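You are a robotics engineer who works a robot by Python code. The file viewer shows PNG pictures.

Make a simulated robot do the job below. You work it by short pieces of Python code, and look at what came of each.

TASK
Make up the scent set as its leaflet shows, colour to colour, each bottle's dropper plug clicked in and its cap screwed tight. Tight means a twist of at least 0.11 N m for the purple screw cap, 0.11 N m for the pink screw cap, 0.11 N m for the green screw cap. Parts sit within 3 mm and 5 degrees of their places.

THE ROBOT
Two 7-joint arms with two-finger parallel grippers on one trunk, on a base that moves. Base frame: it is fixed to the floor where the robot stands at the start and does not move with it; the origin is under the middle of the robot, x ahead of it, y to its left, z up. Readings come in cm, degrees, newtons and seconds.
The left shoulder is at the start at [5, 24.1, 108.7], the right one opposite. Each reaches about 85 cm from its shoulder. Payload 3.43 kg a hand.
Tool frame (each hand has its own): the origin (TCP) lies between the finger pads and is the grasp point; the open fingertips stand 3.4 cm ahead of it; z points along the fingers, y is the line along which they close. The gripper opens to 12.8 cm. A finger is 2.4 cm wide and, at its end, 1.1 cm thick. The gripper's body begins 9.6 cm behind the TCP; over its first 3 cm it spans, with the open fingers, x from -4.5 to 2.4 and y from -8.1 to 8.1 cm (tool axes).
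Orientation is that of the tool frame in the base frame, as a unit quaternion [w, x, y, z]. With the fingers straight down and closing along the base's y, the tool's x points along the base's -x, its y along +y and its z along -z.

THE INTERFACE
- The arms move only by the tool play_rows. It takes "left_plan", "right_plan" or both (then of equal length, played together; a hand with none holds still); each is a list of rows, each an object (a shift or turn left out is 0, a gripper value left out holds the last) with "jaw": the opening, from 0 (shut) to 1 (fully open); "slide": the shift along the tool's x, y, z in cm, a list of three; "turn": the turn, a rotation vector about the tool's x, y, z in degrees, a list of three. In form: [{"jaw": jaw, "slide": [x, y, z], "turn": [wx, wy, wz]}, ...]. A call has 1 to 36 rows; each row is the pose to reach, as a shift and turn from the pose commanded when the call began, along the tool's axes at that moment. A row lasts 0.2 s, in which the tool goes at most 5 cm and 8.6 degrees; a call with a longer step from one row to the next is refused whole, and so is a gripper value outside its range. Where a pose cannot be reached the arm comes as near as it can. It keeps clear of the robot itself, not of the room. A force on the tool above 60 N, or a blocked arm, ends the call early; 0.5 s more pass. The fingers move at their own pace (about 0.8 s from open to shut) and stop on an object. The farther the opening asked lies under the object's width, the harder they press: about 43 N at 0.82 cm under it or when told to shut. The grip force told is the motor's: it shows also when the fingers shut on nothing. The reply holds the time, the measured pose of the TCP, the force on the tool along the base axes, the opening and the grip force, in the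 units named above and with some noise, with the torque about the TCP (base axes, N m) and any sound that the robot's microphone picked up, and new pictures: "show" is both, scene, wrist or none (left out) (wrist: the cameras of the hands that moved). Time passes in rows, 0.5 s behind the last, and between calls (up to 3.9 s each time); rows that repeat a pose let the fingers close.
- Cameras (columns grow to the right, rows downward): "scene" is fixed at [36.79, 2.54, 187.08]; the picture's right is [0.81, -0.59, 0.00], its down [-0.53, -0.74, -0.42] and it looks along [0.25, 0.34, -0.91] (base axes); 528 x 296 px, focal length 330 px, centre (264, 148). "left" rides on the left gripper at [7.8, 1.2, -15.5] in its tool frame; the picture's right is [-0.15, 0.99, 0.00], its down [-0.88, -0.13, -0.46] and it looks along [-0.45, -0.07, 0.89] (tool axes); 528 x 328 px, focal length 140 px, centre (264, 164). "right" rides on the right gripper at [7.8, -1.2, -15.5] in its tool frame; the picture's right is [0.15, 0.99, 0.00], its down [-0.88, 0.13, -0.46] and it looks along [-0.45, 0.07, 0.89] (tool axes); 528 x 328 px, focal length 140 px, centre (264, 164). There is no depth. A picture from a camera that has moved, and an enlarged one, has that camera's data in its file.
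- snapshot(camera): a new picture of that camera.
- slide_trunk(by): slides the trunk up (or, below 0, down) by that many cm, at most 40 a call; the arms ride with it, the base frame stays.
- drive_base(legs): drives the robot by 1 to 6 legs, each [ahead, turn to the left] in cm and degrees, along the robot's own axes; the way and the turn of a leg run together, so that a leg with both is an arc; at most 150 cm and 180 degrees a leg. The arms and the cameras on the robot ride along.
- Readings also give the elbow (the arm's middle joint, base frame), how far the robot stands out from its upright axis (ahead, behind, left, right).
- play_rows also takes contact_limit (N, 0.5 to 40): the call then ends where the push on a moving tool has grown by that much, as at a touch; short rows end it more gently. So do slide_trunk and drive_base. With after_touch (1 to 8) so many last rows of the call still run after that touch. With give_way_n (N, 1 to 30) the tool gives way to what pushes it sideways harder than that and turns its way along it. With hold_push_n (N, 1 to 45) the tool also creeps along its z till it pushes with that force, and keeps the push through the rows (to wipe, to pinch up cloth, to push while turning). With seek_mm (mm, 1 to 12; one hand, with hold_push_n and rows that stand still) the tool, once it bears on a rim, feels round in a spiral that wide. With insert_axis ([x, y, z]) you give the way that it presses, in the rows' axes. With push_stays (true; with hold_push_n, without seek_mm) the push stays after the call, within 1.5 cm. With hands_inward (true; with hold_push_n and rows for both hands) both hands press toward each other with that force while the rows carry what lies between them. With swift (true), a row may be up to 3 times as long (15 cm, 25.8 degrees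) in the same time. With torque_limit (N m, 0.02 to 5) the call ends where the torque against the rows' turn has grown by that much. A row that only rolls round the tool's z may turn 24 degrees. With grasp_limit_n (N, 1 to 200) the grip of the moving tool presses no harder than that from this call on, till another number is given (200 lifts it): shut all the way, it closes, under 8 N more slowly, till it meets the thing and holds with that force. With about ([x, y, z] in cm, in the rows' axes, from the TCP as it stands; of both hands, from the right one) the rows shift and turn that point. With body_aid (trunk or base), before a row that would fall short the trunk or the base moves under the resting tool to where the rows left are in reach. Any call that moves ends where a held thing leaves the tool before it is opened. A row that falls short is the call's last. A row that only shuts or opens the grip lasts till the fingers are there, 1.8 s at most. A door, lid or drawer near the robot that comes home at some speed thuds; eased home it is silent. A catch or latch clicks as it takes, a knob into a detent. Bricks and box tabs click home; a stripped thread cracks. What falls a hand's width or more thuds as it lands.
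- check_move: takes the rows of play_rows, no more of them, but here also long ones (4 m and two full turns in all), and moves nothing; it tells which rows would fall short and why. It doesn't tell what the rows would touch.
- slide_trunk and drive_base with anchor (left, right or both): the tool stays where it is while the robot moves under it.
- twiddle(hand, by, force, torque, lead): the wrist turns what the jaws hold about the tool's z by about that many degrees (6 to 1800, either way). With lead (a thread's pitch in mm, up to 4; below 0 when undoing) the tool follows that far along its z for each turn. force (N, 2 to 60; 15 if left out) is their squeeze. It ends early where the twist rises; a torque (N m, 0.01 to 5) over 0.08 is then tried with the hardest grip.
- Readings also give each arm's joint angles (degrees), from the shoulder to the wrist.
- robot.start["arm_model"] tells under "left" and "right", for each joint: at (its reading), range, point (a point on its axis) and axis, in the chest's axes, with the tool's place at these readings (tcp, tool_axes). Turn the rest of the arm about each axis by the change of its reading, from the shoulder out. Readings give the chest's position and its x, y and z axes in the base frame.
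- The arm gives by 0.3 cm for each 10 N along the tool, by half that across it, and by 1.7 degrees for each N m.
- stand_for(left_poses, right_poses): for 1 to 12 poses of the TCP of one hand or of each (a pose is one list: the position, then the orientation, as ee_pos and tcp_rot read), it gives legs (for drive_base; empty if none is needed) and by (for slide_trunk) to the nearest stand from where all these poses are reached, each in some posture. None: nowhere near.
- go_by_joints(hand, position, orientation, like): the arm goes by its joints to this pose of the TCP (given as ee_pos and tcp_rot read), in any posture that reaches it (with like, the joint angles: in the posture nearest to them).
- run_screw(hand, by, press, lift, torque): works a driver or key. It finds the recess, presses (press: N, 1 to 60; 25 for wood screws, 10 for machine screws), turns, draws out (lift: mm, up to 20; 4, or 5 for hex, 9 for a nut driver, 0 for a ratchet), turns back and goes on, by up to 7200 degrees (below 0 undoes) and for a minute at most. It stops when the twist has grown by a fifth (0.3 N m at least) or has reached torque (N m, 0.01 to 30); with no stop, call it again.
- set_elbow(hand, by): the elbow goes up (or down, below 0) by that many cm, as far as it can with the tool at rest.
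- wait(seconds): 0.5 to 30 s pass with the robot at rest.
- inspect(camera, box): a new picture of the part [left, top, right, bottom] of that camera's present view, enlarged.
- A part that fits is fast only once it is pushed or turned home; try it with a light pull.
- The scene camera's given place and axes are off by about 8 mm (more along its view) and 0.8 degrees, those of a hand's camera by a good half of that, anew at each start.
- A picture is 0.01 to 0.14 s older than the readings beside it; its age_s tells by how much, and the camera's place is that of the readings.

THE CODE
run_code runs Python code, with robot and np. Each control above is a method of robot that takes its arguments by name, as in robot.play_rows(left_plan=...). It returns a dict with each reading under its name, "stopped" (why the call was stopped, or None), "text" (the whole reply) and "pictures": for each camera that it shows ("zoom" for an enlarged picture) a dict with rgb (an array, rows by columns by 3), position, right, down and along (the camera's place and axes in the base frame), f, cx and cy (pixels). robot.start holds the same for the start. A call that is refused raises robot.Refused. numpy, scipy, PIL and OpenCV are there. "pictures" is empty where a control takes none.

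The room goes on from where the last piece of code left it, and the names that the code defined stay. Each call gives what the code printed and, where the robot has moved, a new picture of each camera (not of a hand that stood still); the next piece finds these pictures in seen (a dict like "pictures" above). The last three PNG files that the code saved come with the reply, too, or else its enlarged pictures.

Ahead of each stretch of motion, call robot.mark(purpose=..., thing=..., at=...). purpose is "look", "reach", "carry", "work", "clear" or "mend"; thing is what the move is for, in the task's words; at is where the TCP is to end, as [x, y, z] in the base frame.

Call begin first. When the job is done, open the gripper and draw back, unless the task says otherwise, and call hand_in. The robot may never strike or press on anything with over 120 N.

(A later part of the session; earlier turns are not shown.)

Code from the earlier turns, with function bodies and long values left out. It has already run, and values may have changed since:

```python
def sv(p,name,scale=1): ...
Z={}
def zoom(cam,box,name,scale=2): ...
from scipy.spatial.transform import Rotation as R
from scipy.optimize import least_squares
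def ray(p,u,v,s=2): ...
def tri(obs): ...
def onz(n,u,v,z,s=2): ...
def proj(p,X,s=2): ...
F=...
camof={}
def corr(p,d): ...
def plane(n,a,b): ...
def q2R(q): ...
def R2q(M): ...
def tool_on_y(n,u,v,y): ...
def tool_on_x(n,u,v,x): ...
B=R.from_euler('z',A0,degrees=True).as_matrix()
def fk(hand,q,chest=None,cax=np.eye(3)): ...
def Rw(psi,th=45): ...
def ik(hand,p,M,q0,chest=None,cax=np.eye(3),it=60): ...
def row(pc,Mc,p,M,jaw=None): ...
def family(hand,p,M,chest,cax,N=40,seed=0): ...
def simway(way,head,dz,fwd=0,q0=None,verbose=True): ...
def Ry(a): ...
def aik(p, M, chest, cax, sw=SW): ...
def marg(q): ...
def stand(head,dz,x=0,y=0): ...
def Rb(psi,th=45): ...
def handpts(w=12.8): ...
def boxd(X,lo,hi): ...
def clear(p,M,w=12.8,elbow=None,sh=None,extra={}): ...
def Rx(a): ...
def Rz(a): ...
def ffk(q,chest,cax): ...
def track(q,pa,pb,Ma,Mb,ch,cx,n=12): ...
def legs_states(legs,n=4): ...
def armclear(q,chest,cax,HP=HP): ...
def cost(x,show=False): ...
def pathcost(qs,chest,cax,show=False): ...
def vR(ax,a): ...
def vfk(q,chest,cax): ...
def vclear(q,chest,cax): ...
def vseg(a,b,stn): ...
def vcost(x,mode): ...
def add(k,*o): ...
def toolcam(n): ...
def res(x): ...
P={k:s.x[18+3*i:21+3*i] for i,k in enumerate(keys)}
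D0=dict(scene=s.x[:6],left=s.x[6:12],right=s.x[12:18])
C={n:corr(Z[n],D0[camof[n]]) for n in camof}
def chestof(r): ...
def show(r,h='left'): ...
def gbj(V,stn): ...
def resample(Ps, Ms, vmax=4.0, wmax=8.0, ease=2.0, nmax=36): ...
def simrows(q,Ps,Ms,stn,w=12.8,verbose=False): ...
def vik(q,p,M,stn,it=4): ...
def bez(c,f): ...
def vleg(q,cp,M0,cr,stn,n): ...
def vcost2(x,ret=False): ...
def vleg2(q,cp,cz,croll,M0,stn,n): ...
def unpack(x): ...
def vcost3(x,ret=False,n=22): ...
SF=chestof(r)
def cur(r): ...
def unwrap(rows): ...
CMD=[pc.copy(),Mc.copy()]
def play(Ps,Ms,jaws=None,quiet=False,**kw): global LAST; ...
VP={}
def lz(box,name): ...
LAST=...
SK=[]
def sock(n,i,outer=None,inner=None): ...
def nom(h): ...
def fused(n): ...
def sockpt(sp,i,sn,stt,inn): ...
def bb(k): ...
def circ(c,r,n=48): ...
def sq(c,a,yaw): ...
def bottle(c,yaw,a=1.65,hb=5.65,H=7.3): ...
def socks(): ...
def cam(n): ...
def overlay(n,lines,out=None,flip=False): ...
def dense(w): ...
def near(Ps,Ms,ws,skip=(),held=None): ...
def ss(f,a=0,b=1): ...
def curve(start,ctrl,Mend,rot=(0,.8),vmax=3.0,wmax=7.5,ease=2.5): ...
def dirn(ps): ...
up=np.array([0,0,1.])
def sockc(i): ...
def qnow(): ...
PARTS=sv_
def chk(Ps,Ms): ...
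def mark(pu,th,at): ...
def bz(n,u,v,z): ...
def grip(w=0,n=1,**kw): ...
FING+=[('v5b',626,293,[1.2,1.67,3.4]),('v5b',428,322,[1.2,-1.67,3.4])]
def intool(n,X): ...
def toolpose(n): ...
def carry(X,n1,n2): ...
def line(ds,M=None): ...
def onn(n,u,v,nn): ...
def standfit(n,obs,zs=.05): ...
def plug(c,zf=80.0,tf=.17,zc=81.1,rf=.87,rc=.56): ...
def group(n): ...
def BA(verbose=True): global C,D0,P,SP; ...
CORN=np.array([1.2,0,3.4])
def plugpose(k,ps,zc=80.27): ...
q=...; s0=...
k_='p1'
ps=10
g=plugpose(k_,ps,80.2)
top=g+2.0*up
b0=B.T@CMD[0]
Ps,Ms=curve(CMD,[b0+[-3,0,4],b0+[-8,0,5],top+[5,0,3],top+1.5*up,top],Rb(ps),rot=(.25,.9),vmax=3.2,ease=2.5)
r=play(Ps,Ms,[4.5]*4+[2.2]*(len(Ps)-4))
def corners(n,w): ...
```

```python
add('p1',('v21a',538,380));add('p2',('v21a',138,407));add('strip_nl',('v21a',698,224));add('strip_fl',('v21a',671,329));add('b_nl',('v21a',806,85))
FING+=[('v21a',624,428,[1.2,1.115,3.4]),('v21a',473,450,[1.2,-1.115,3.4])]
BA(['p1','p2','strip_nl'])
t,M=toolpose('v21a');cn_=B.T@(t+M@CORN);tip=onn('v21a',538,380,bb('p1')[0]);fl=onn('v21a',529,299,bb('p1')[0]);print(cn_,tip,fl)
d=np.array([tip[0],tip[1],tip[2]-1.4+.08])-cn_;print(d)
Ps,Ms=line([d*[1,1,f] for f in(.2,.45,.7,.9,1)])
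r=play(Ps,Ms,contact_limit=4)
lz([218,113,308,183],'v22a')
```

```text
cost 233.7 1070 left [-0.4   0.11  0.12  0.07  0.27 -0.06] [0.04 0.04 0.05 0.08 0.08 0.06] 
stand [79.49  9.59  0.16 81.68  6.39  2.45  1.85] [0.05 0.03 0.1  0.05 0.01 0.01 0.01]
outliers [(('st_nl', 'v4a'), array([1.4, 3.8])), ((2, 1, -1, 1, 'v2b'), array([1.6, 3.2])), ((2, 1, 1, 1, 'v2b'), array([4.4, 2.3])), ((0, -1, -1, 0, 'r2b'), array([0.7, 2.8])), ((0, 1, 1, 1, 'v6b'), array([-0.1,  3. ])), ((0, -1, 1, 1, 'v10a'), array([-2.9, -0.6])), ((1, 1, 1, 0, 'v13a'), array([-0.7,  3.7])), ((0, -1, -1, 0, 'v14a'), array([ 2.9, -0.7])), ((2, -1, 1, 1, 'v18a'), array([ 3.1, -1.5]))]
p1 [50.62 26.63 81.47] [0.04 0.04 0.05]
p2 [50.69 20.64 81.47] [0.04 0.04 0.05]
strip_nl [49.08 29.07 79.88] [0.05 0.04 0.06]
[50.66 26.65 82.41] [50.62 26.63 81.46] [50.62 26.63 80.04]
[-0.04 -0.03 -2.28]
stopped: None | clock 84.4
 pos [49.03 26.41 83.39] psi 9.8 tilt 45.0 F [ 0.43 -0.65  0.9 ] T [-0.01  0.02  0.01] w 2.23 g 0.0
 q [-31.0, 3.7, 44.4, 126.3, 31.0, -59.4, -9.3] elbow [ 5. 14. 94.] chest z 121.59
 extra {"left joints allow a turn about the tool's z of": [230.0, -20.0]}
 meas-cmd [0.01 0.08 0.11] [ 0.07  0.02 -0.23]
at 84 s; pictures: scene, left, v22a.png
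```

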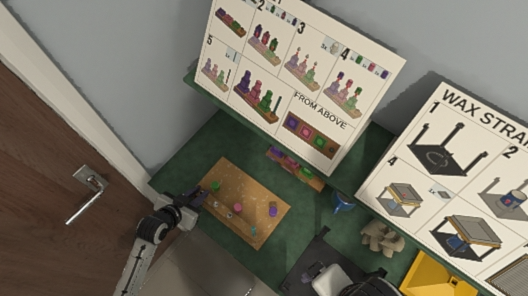

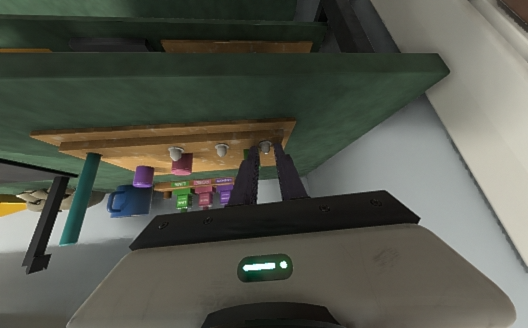

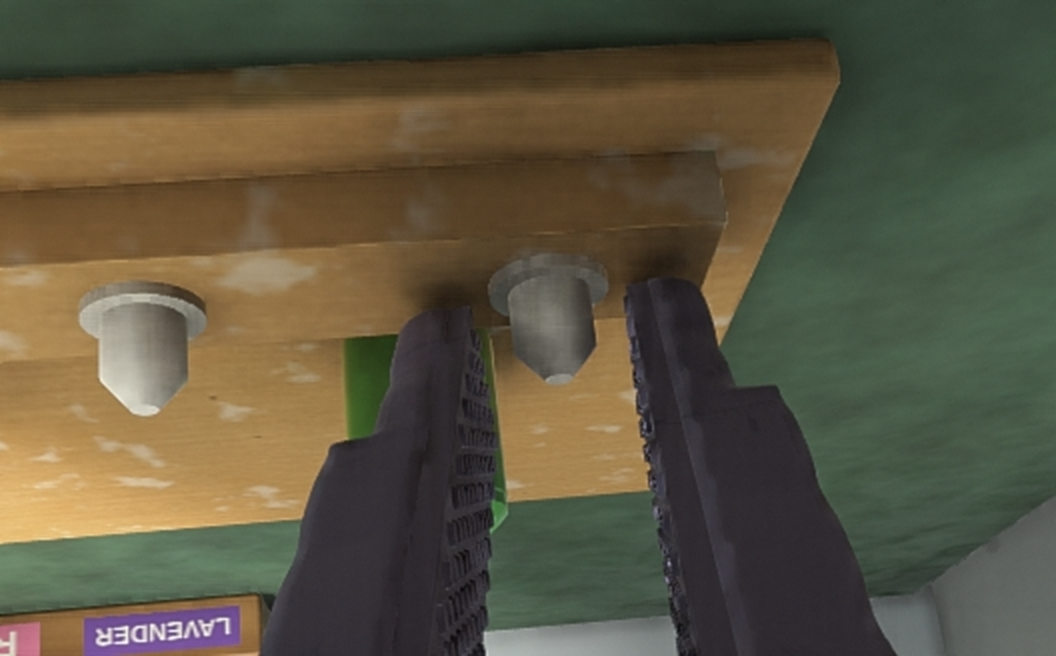

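```python
add('p1',('v22a',558,378));add('p2',('v22a',145,410));add('strip_nl',('v22a',726,220))
r=grip(0,grasp_limit_n=35);lz([218,113,308,183],'v23a')
if 1.0<r['left_grip_width']<1.35:
    g=B.T@CMD[0];e=np.array([79.38,15.92,89.3])-B.T@Rb(0)@CORN
    P1,M1=line([.35*up,.9*up])
    Ps,Ms=curve((P1[-1],M1[-1]),[g+5*up,g+6*up+[3,0,0],e+[-8,0,1.2],e+.8*up,e],Rb(0),rot=(.2,.85),vmax=3,ease=3);Ps=P1+Ps;Ms=M1+Ms;simrows(qnow(),Ps,Ms,SF,1.2);near(Ps,Ms,1.2,skip=['p1'],held=np.array([CORN+Rb(0).T@[0,0,-1.45]]))
    mark('carry','dropper plug',e-1.6*up)
    r=play(Ps,Ms)
    lz([218,103,308,173],'v24a');lz([150,60,310,170],'v24b')
```

```text
stopped: None | clock 85.4
 pos [49.02 26.4  83.36] psi 9.8 tilt 45.0 F [ 0.32 -0.31  0.7 ] T [-0.04  0.01 -0.03] w 1.66 g 31.1
 q [-31.0, 3.7, 44.3, 126.3, 31.0, -59.4, -9.3] elbow [ 5. 14. 94.] chest z 121.59
 extra {'left_mean force': [-0.08, 0.08, 0.16], 'right_mean force': [0.02, -0.26, 0.4], "left joints allow a turn about the tool's z of": [230.0, -20.0]}
 meas-cmd [0.01 0.03 0.09] [ 0.04  0.03 -0.28]
at 85 s; pictures: scene, left, v23a.png
```

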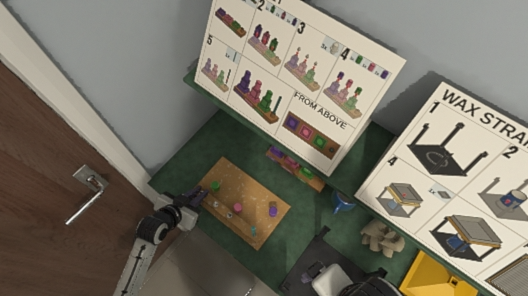

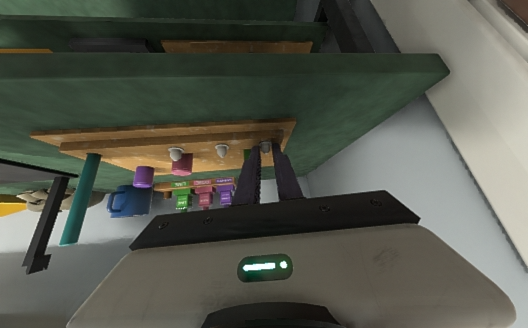

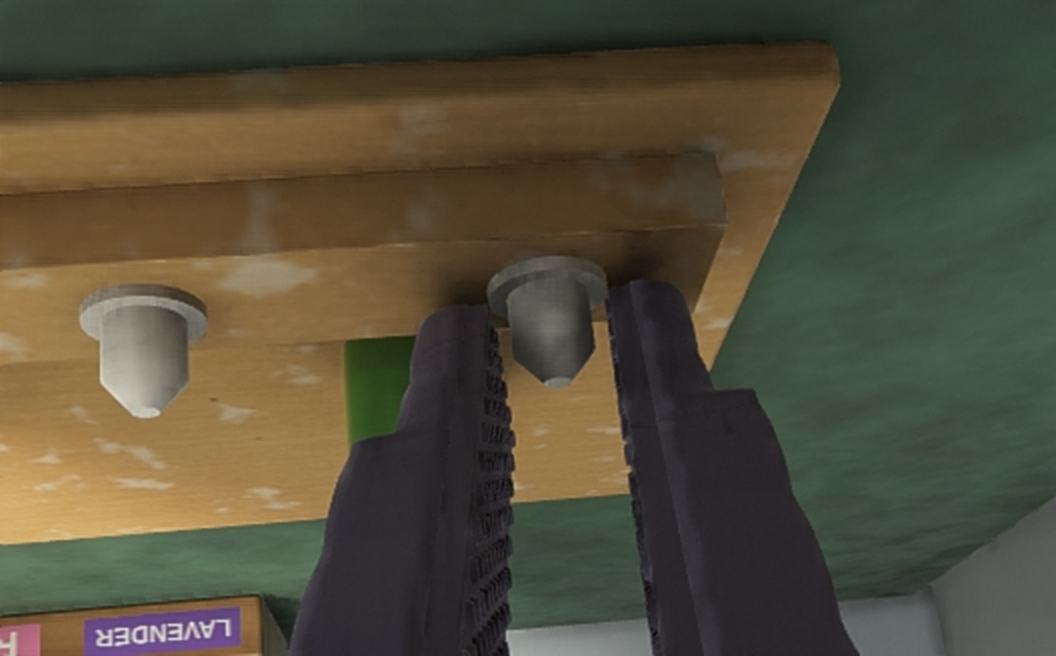

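```python
mark('mend','dropper plug',B.T@CMD[0]+.2*up)
r=grip(2.15,quiet=True)
Ps,Ms=line([.2*up]);r=play(Ps,Ms)
r=grip(0);lz([218,113,308,183],'v23b')
```

```text
stopped: None | clock 86.7
 pos [49.14 26.33 83.59] psi 9.8 tilt 45.0 F [-0.45  0.24  0.2 ] T [-0.02 -0.    0.  ] w 2.16 g 0.1
 q [-31.0, 3.8, 44.5, 126.6, 31.1, -59.7, -9.1] elbow [ 5. 14. 94.] chest z 121.59
 extra {"left joints allow a turn about the tool's z of": [230.0, -20.0]}
 meas-cmd [0.07 0.02 0.12] [ 0.03 -0.01 -0.23]
stopped: None | clock 87.9
 pos [49.14 26.34 83.59] psi 9.8 tilt 45.0 F [ 0.74  0.71 -0.3 ] T [ 0.   -0.02  0.01] w 1.1 g 28.4
 q [-31.0, 3.8, 44.5, 126.6, 31.1, -59.8, -9.1] elbow [ 5. 14. 94.] chest z 121.59
 extra {'left_mean force': [-0.42, -0.04, -0.04], 'right_mean force': [0.11, 0.19, 0.05], "left joints allow a turn about the tool's z of": [230.0, -20.0]}
 meas-cmd [0.06 0.02 0.1 ] [ 0.02  0.04 -0.24]
at 88 s; pictures: scene, left, v23b.png
```

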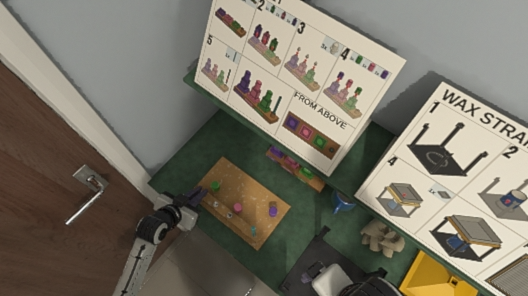

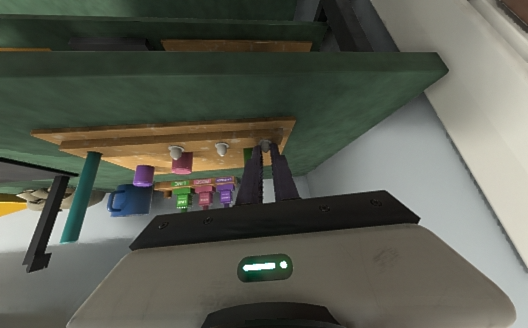

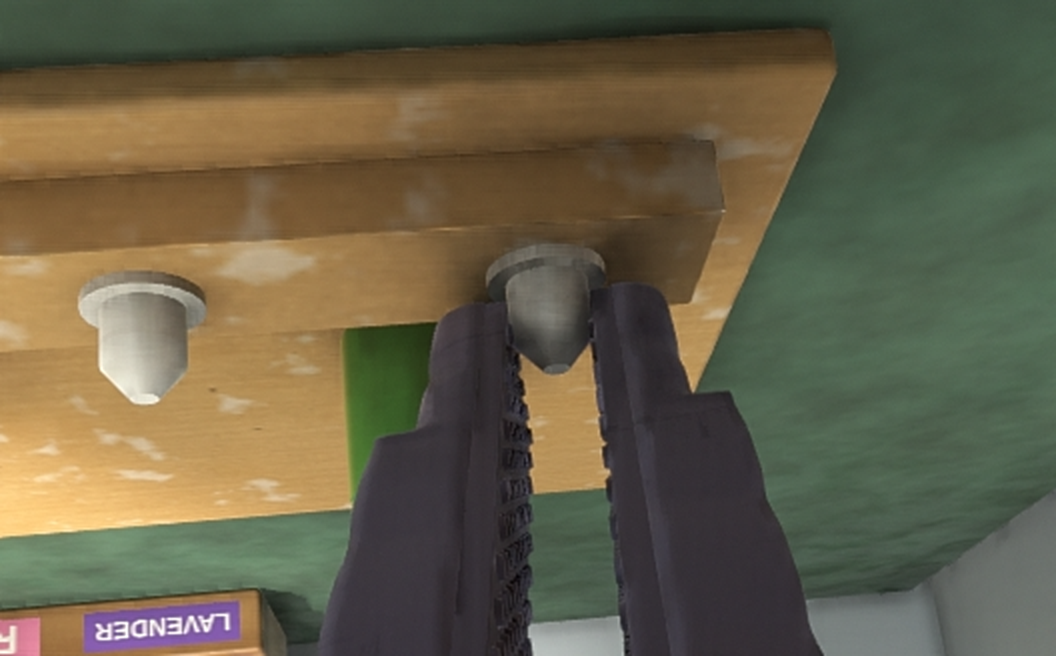

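```python
def carryplug(tt,k_,ez=89.35):
    g=B.T@CMD[0];e=np.array([*tt,ez])-B.T@Rb(0)@CORN
    P1,M1=line([.35*up,.9*up])
    Ps,Ms=curve((P1[-1],M1[-1]),[g+5*up,g+6*up+[3,0,0],e+[-8,0,1.2],e+.8*up,e],Rb(0),rot=(.2,.85),vmax=3,ease=3);Ps=P1+Ps;Ms=M1+Ms;simrows(qnow(),Ps,Ms,SF,1.2);near(Ps[2:],Ms[2:],1.2,skip=[k_],held=np.array([CORN+Rb(0).T@[0,0,-1.55]]))
    mark('carry','dropper plug',e-1.6*up)
    return play(Ps,Ms)
r=carryplug([79.38,15.92],'p1')
lz([218,103,308,173],'v24a');lz([150,60,310,170],'v24b')
```

```text
sim: rows 16 worst (2.1, 'shelf') joint margin 13 err 0.0 end q [ 23.  24.  13.  91.  17. -74.   1.] elbow [34. 16. 96.]
near: [('held-strip', 0.25), ('held-vb', 0.3), ('held-gc', 1.26), ('held-board', 1.45), ('gc', 1.72), ('strip', 1.8), ('vb', 1.85)]
stopped: None | clock 91.5
 pos [77.89 15.89 92.78] psi 0.1 tilt 45.1 F [-0.69 -0.21 -0.1 ] T [-0.01  0.   -0.02] w 1.1 g 29.2
 q [23.6, 23.8, 13.1, 90.5, 16.9, -73.6, 1.1] elbow [34. 16. 97.] chest z 121.57
 extra {"left joints allow a turn about the tool's z of": [220.0, -240.0]}
 meas-cmd [ 0.11 -0.05  0.11] [ 0.15 -0.12 -0.08]
at 91 s; pictures: scene, left, v24a.png, v24b.png
```

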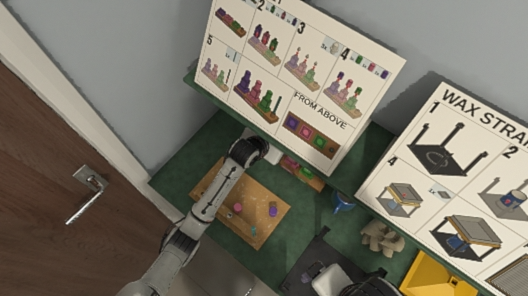

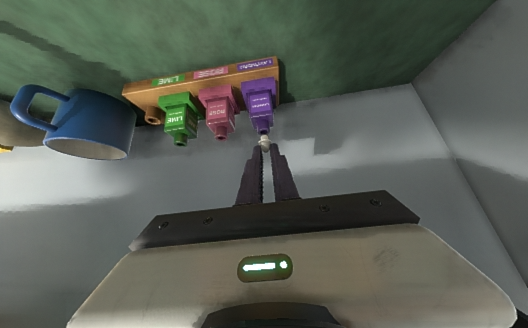

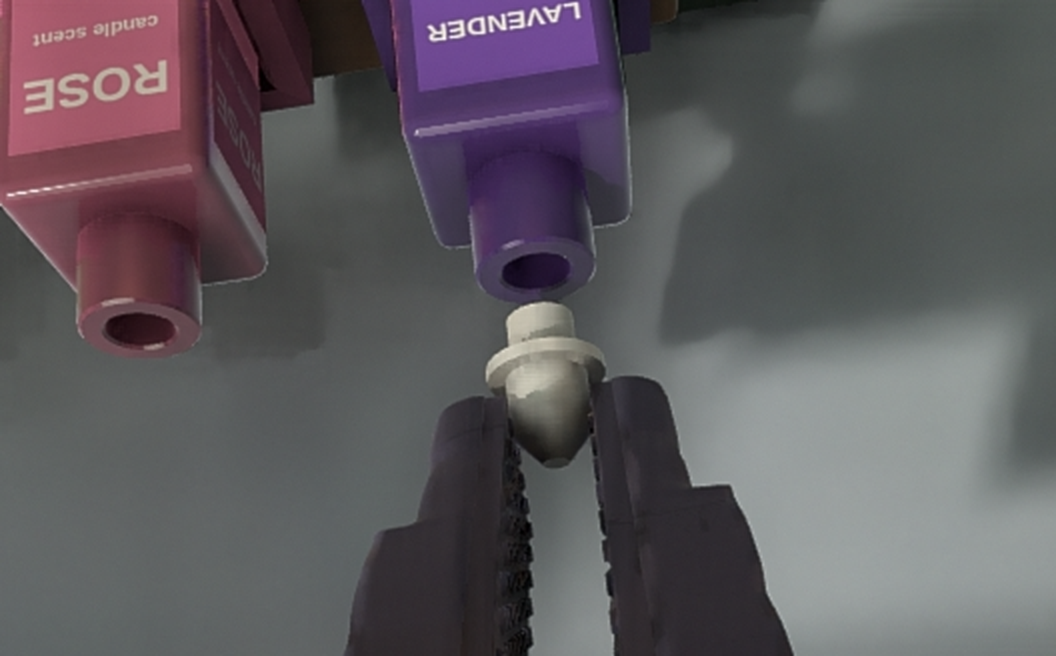

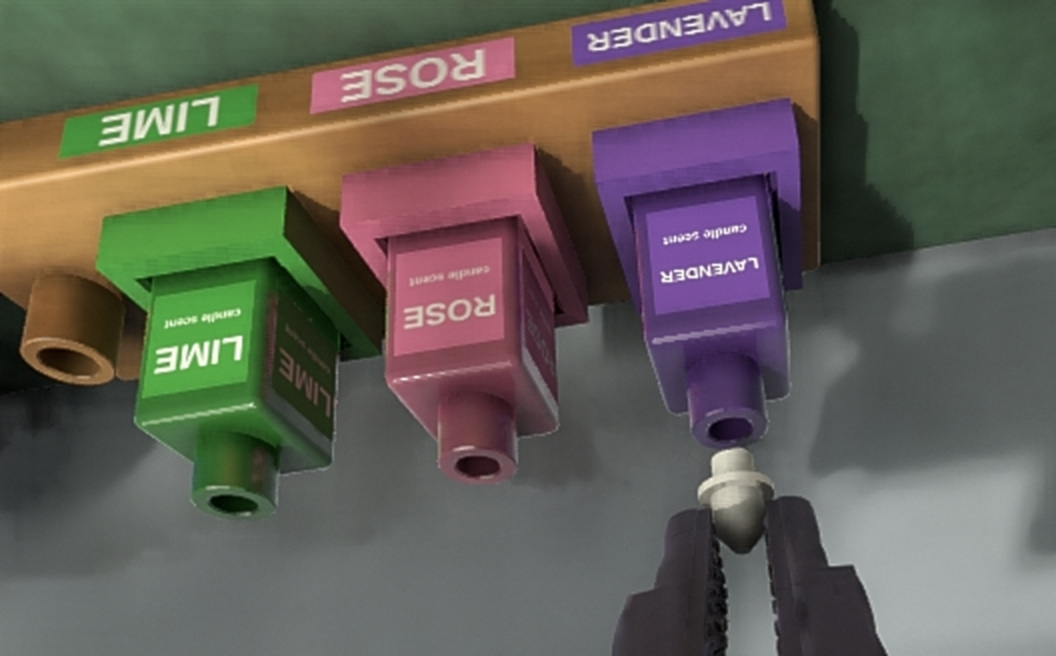

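```python
add('vn',('v24a',536,270),('v24b',730,428));add('pn',('v24a',139,328),('v24b',477,465));add('gn',('v24b',234,501));add('tube',('v24b',68,360));add('p2',('v23b',145,399));add('strip_nl',('v23b',723,210))
sock('v24b',0,[(800,151),(596,183),None,(803,286)],[(776,172),(624,196)]);sock('v24b',1,[(535,197),(340,228),None,(588,320)],[(517,217),(373,239)]);sock('v24b',2,[(284,236),(95,267),None,(382,355)],[(273,256),(134,279)])
BA(['p1','p2','p3','gn','pn','vn'])
pl_=carry([*bb('p1')[:2],79.9],'v23b','v24a');print('plug flange bottom',pl_,'neck',bb('vn'),bz('v24a',536,270,bb('pn')[2]))
def plug2(c):
    c=np.array(c);return [circ(c,.87),circ(c+.15*up,.87),circ(c+1.1*up,.6),circ(c+1.56*up,.17),circ(c-.8*up,.51)]
overlay('v24a',plug2(pl_)+[circ(bb('vn'),.54),circ(bb('vn'),.95),circ(bb('pn'),.54)],flip=True)
```

```text
cost 251.0 1142 left [-0.4   0.11  0.12  0.06  0.27 -0.06] [0.03 0.04 0.05 0.08 0.08 0.06] 
stand [79.49  9.59  0.15 81.69  6.39  2.45  1.85] [0.05 0.03 0.1  0.05 0.01 0.01 0.01]
outliers [(('st_nl', 'v4a'), array([1.4, 3.8])), ((2, 1, -1, 1, 'v2b'), array([1.5, 3.2])), ((2, 1, 1, 1, 'v2b'), array([4.4, 2.3])), ((0, -1, -1, 0, 'r2b'), array([0.7, 2.9])), ((0, 1, 1, 1, 'v6b'), array([-0.1,  3. ])), ((0, -1, 1, 1, 'v10a'), array([-2.9, -0.6])), ((1, 1, 1, 0, 'v13a'), array([-0.7,  3.7])), ((0, -1, -1, 0, 'v14a'), array([ 2.9, -0.6])), ((2, -1, 1, 1, 'v18a'), array([ 3.1, -1.5])), ((1, -1, 1, 0, 'v24b'), array([-0.1, -3.2]))]
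p1 [50.62 26.63 81.46] [0.04 0.04 0.05]
p2 [50.69 20.64 81.48] [0.04 0.03 0.05]
p3 [50.73 14.65 81.49] [0.04 0.04 0.05]
gn [79.56  3.12 87.44] [0.08 0.04 0.05]
pn [79.34  9.62 87.49] [0.09 0.04 0.05]
vn [79.37 15.93 87.47] [0.14 0.05 0.08]
plug flange bottom [79.5  15.9  89.07] neck [79.37 15.93 87.47] [79.34 15.94 87.49]
at 91 s; pictures: v24a_o.png
```

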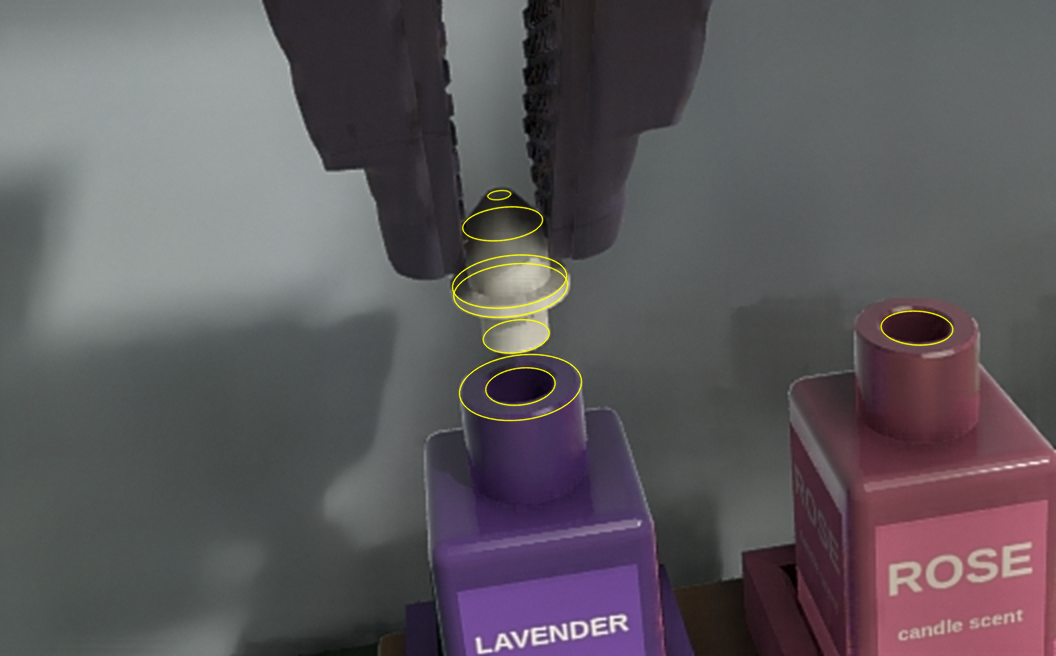

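```python
cx_=np.array([-.15,.04,0])
Ps,Ms=line([cx_-z*up for z in(.2,.45,.65,.8,.95,1.1,1.25,1.4,1.55,1.7)])
r=play(Ps,Ms,contact_limit=3)
lz([218,103,308,173],'v25a');pl_=carry([*bb('p1')[:2],79.9],'v23b','v25a');print(pl_)
overlay('v25a',plug2(pl_)+[circ(bb('vn'),.54),circ(bb('vn'),.95),circ(bb('pn'),.54)],flip=True);print(r['text'][-250:])
```

```text
stopped: stopped in row 7 (left hand): the force on the tool changed by as much as was asked; the commanded pose now lies on the row's line, as far along as the tool got | clock 93.4
 pos [77.87 15.93 91.99] psi 0.1 tilt 45.3 F [-0.8   0.45  0.3 ] T [-0.04  0.02 -0.03] w 1.1 g 29.3
 q [22.4, 23.5, 13.3, 90.4, 16.8, -72.2, 1.0] elbow [33. 16. 96.] chest z 121.56
 extra {"left joints allow a turn about the tool's z of": [220.0, -240.0], 'stopped in row 7 (left hand)': "the force on the tool changed by as much as was asked; the commanded pose now lies on the row's line, as far along as the tool got"}
 meas-cmd [0. 0. 0.] [0. 0. 0.]
[79.41 15.98 88.25]
.63, 121.56]
chest axes: [[0.9992, 0.0391, 0.0], [-0.0391, 0.9992, 0.0], [0.0, 0.0, 1.0]]
stopped in row 7 (left hand): the force on the tool changed by as much as was asked; the commanded pose now lies on the row's line, as far along as the tool got
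at 93 s; pictures: scene, left, v25a.png, v25a_o.png
```

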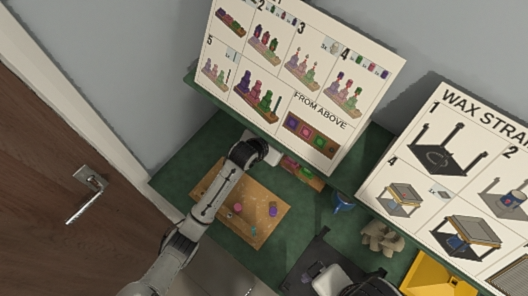

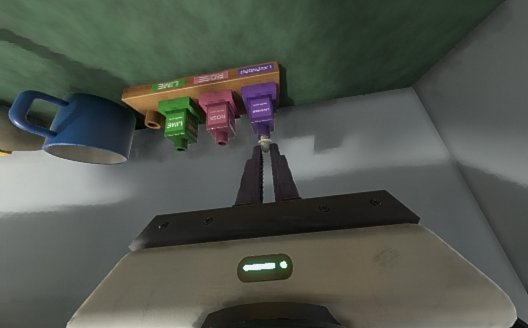

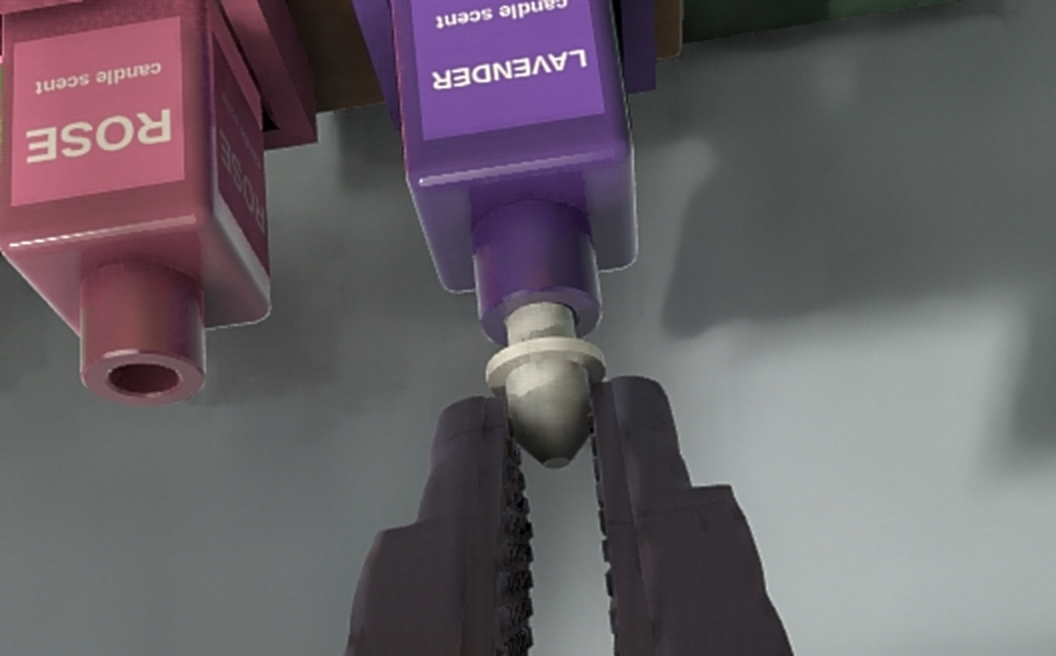

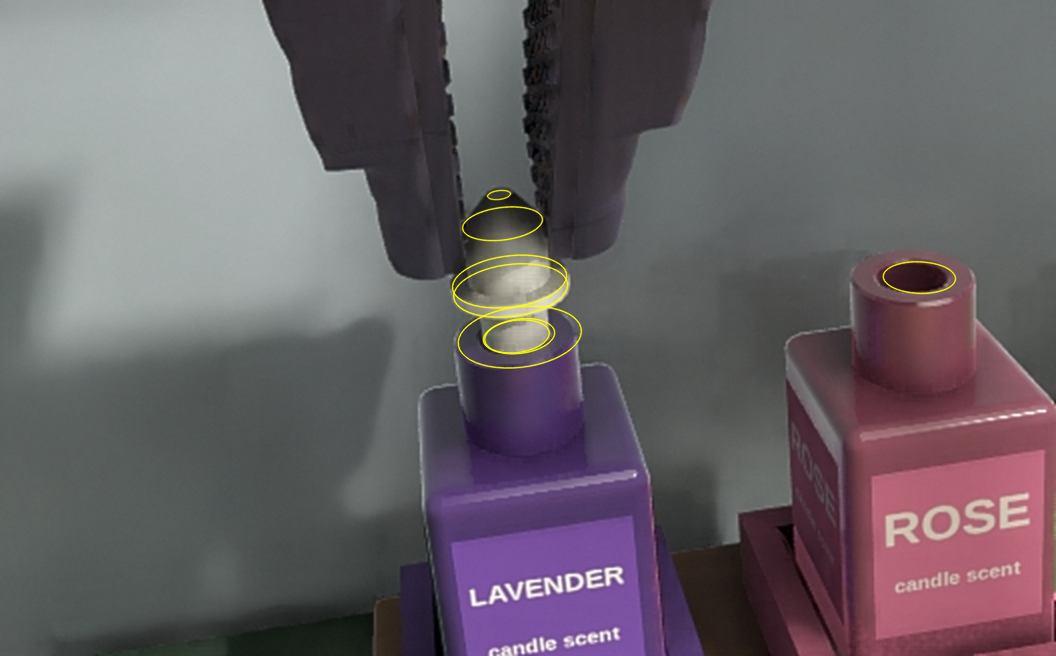

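```python
def down():return [float(v) for v in CMD[1].T@[0,0,-1]]
mark('work','dropper plug',B.T@CMD[0]-.8*up)
r=play([CMD[0]]*6,[CMD[1]]*6,hold_push_n=20,seek_mm=2.5,insert_axis=down())
lz([218,103,308,173],'v26a');pl_=carry([*bb('p1')[:2],79.9],'v23b','v26a');print(pl_);print(r['text'][-450:])
```

```text
stopped: stopped in row 6 (left hand): it sank and bears again, or is held from two sides; the commanded pose is now the measured one | clock 96.0
 pos [77.82 15.98 91.08] psi 0.1 tilt 47.3 F [-1.34  0.41  3.5 ] T [-0.    0.03  0.  ] w 1.1 g 29.1
 q [20.6, 22.8, 13.8, 90.2, 16.7, -68.2, 0.8] elbow [33. 16. 96.] chest z 121.8
 extra {'left_mean force': [0.34, 0.4, 7.32], 'right_mean force': [0.06, 0.11, 0.04], "left joints allow a turn about the tool's z of": [230.0, -240.0], 'the left tool went since the first touch': [0.06, 0.08, -0.14], 'heard': 'snap', 'stopped in row 6 (left hand)': 'it sank and bears again, or is held from two sides; the commanded pose is now the measured one'}
 meas-cmd [0. 0. 0.] [0. 0. 0.]
[79.57 15.93 87.57]
0]
the left tool went since the first touch: [0.06, 0.08, -0.14]
trunk travel left (down, up): [-38.9, 1.2]
robot x, y, heading: [11.35, -12.58, 2.3]
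stands out: [64.0, 28.0, 53.2, 29.9]
chest position: [11.2, -12.72, 121.8]
chest axes: [[0.9992, 0.039, 0.0007], [-0.039, 0.9992, 0.0005], [-0.0007, -0.0005, 1.0]]
heard: snap
stopped in row 6 (left hand): it sank and bears again, or is held from two sides; the commanded pose is now the measured one
at 96 s; pictures: scene, left, v26a.png
```

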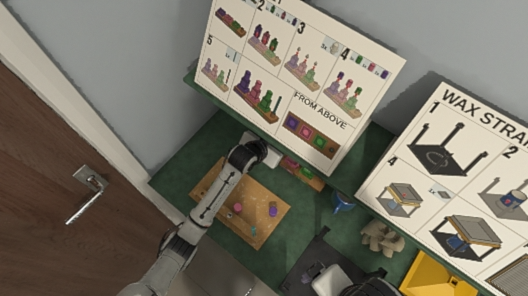

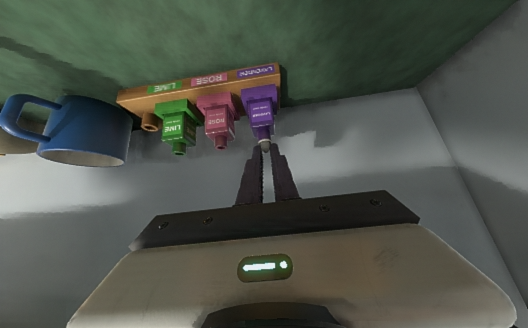

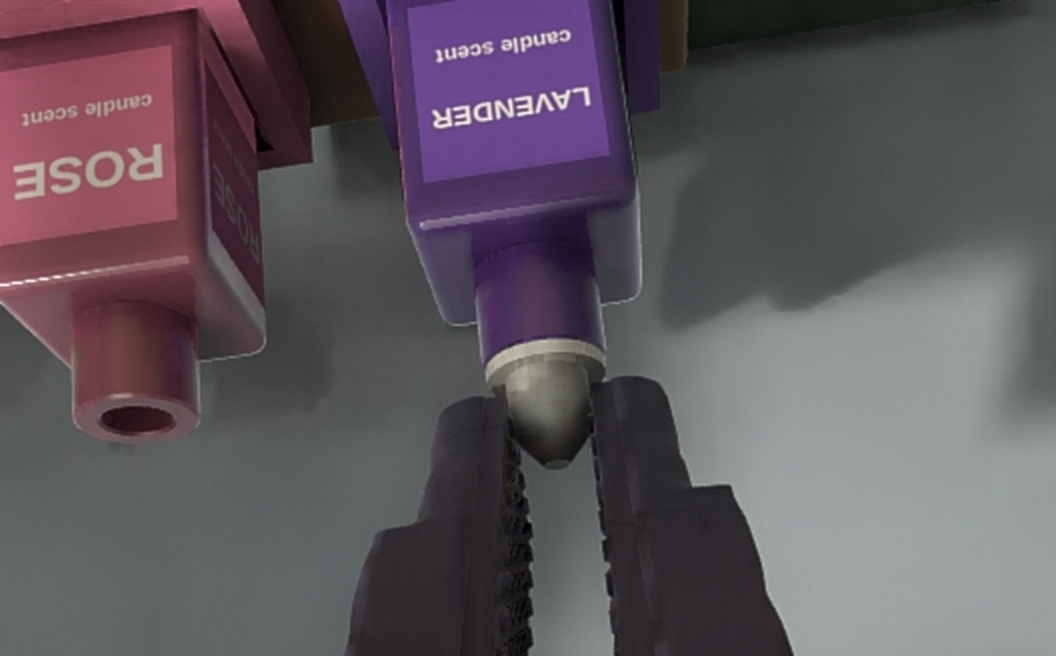

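```python
def toplug(k_,ps,tag):
    g=plugpose(k_,ps,80.27);top=g+1.9*up;b0=B.T@CMD[0]
    Ps,Ms=curve(CMD,[b0+[-2,0,2.5],b0+[-6,0,3],top+[5,0,3],top+1.5*up,top],Rb(ps),rot=(.25,.9),vmax=3.2,ease=2.5);simrows(qnow(),Ps,Ms,chestof(LAST),2.2);near(Ps,Ms,2.2)
    mark('reach','dropper plug',g)
    r=play(Ps,Ms);lz([218,98,308,168],tag);overlay(tag,plug(bb(k_),79.9,.15,rc=.6)+corners(tag,r['left_grip_width']),flip=True);return r
mark('clear','dropper plug',B.T@CMD[0]+[-3,0,2])
r=grip(2.2);lz([218,103,308,173],'v27a')
PARTS['p1']=['cyl',bb('vn')+1.56*up,.6]
r=toplug('p2',0,'v28a')
```

```text
stopped: None | clock 96.8
 pos [78.12 15.95 90.9 ] psi 0.2 tilt 47.2 F [ 0.02  0.41 -0.3 ] T [-0.02  0.02  0.01] w 2.2 g 0.0
 q [20.6, 22.8, 13.8, 89.9, 16.8, -67.9, 0.7] elbow [33. 16. 96.] chest z 121.73
 extra {'left_mean force': [-0.47, -0.5, 1.35], 'right_mean force': [-0.03, -0.07, 0.14], "left joints allow a turn about the tool's z of": [230.0, -240.0]}
 meas-cmd [ 0.2   0.04 -0.23] [-0.03  0.07 -0.01]
sim: rows 12 worst (4.1, 'shelf') joint margin 11 err 0.0 end q [-35.   7.  38. 133.  33. -61.  -8.] elbow [ 3. 16. 96.]
near: [('p1', 0.6), ('p2', 0.85), ('vb', 1.13), ('strip', 2.22), ('gc', 2.27), ('p3', 3.22), ('pc', 3.38)]
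stopped: None | clock 99.6
 pos [49.23 20.62 85.26] psi -0.2 tilt 44.7 F [0.42 1.02 0.1 ] T [ 0.04 -0.01 -0.01] w 2.2 g 0.1
 q [-34.8, 7.1, 38.8, 132.6, 33.6, -61.4, -8.8] elbow [ 4. 16. 96.] chest z 121.7
 extra {"left joints allow a turn about the tool's z of": [220.0, -30.0]}
 meas-cmd [ 0.1   0.04 -0.12] [-0.16  0.28  0.  ]
at 100 s; pictures: scene, left, v27a.png, v28a.png, v28a_o.png
```

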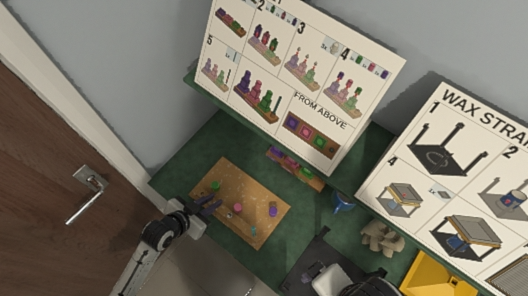

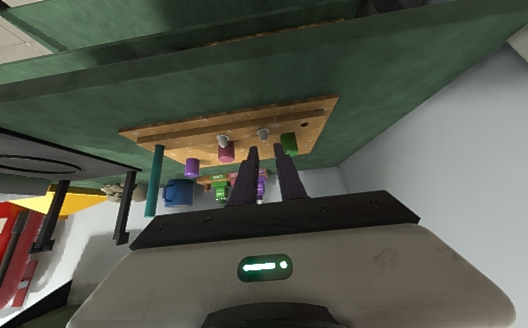

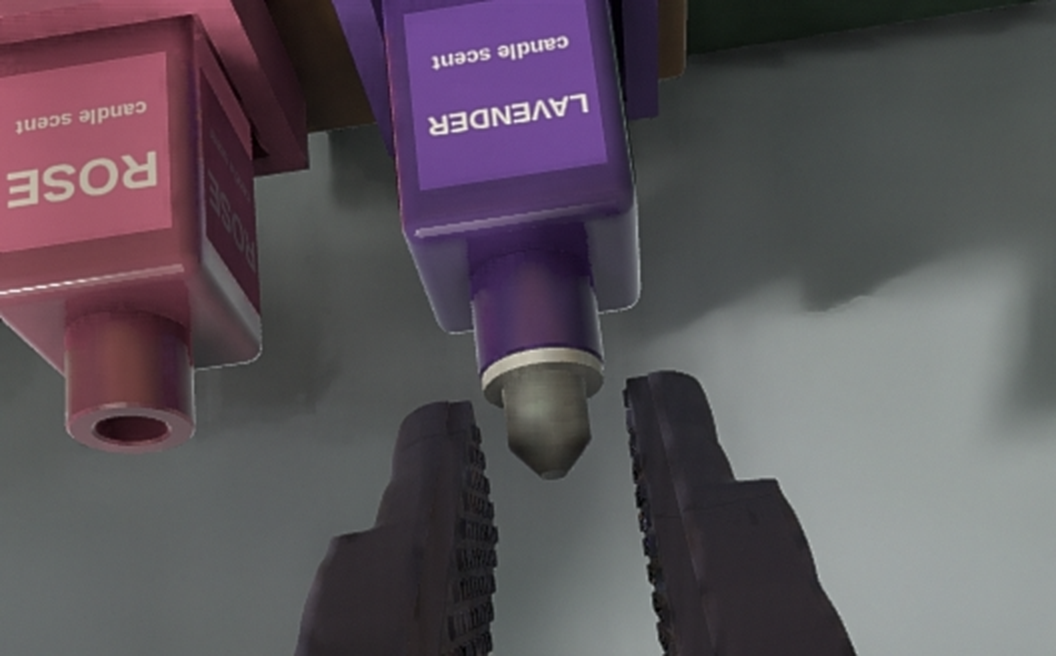

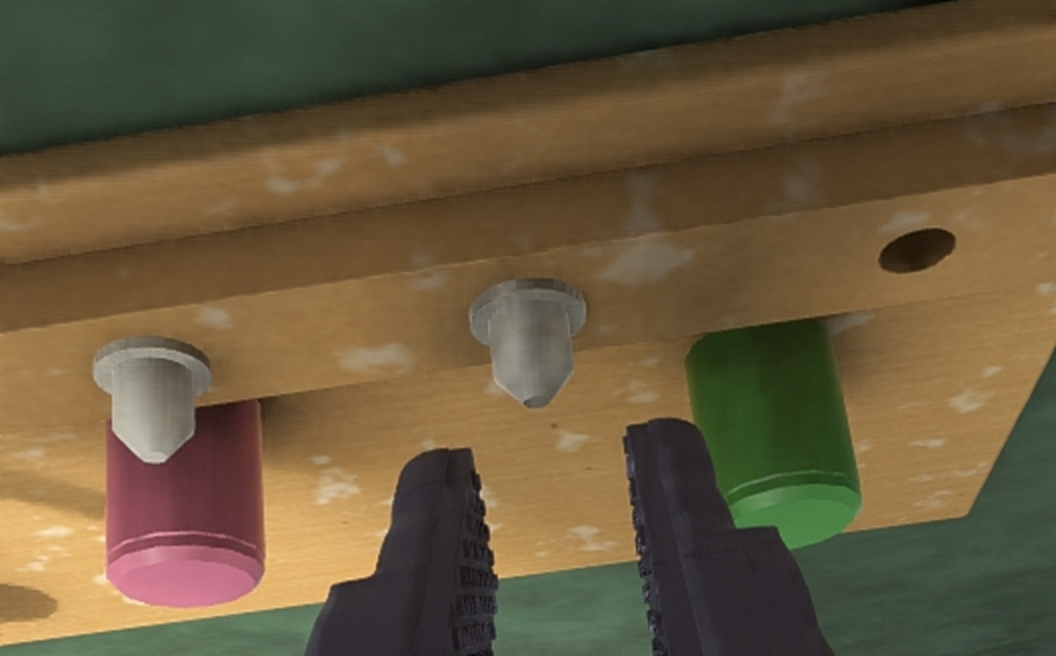

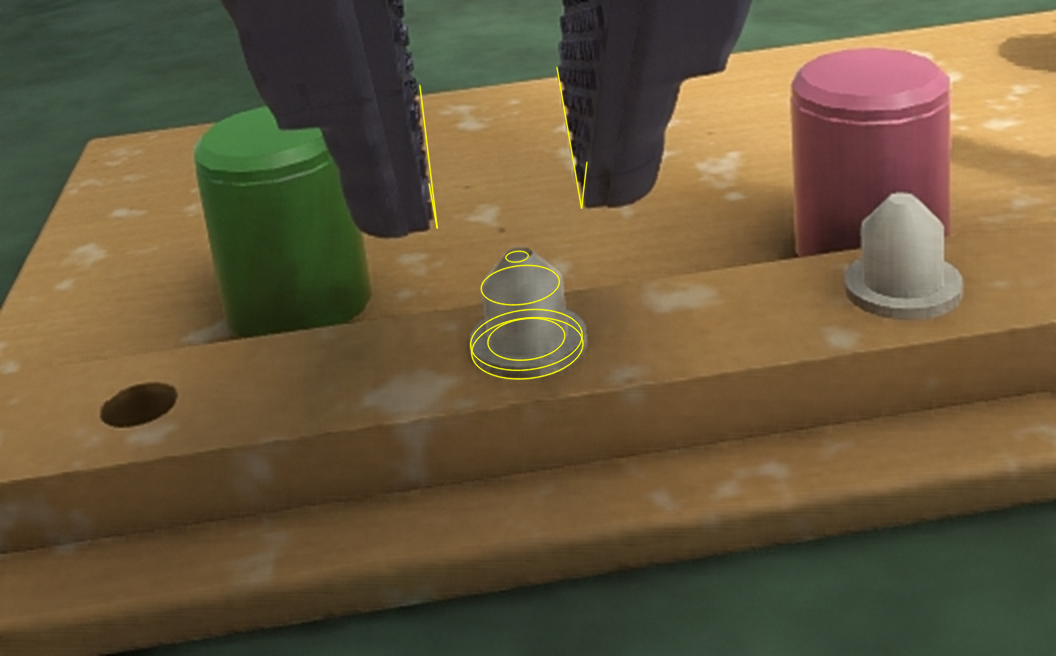

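```python
def pickplug(k_,tag,uv,tag2):
    t,M=toolpose(tag);cn_=B.T@(t+M@CORN);tip=onn(tag,*uv,bb(k_)[0]);d=np.array([tip[0],tip[1],tip[2]-1.4+.28])-cn_;print(cn_,tip,d)
    Ps,Ms=line([d*[1,1,f] for f in(.2,.45,.7,.9,1)])
    r=play(Ps,Ms,contact_limit=4)
    if r['stopped']:return False
    r=grip(0);lz([218,113,308,183],tag2);return 1.0<r['left_grip_width']<1.3
add('p2',('v28a',536,402));add('p3',('v28a',154,458));add('pcap',('v28a',185,583));add('b_fl',('v28a',968,515))
if pickplug('p2','v28a',(536,402),'v29a'):
    r=carryplug(bb('pn')[:2]+[-.08,0],'p2',89.2)
    lz([218,103,308,173],'v30a');pl_=carry([*bb('p2')[:2],79.9],'v29a','v30a');print(pl_,bb('pn'))
    overlay('v30a',plug2(pl_)+[circ(bb('pn'),.54),circ(bb('pn'),.95),circ(bb('gn'),.54)],flip=True)
```

```text
[50.78 20.68 82.09] [50.69 20.59 81.52] [-0.09 -0.09 -1.69]
stopped: None | clock 100.9
 pos [49.14 20.66 83.54] psi -0.2 tilt 44.7 F [ 0.13 -0.25 -0.4 ] T [ 0.    0.01 -0.01] w 2.2 g 0.0
 q [-35.1, 6.1, 37.4, 130.2, 32.8, -58.4, -10.2] elbow [ 3. 15. 96.] chest z 121.7
 extra {"left joints allow a turn about the tool's z of": [230.0, -20.0]}
 meas-cmd [ 0.1   0.12 -0.15] [-0.12  0.33  0.01]
stopped: None | clock 102.0
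 pos [49.12 20.66 83.53] psi -0.2 tilt 44.7 F [ 0.   0.  -0.6] T [-0.01  0.    0.01] w 1.06 g 30.5
 q [-35.1, 6.0, 37.4, 130.1, 32.8, -58.3, -10.2] elbow [ 3. 15. 96.] chest z 121.7
 extra {'left_mean force': [-0.1, 0.08, -0.18], 'right_mean force': [0.08, -0.2, -0.01], "left joints allow a turn about the tool's z of": [230.0, -20.0]}
 meas-cmd [ 0.08  0.13 -0.19] [-0.16  0.34  0.07]
sim: rows 16 worst (2.3, 'shelf') joint margin 9 err 0.0 end q [ 25.  19.   7.  93.  10. -75.   7.] elbow [34. 13. 96.]
near: [('held-pb', 0.15), ('held-strip', 0.6), ('pb', 1.7), ('held-board', 1.8), ('strip', 2.15), ('shelf', 2.31), ('gc', 2.76)]
stopped: None | clock 105.7
 pos [77.83  9.74 92.21] psi -0.0 tilt 44.7 F [ 0.46 -0.87  0.1 ] T [-0.03  0.02  0.03] w 1.06 g 30.5
 q [24.9, 18.3, 7.3, 92.3, 9.6, -74.8, 7.0] elbow [34. 13. 96.] chest z 121.78
 extra {"left joints allow a turn about the tool's z of": [230.0, -140.0]}
 meas-cmd [ 0.13  0.09 -0.26] [-0.03  0.29  0.05]
[79.37  9.68 88.5 ] [79.34  9.62 87.49]
at 106 s; pictures: scene, left, v29a.png, v30a.png, v30a_o.png
```

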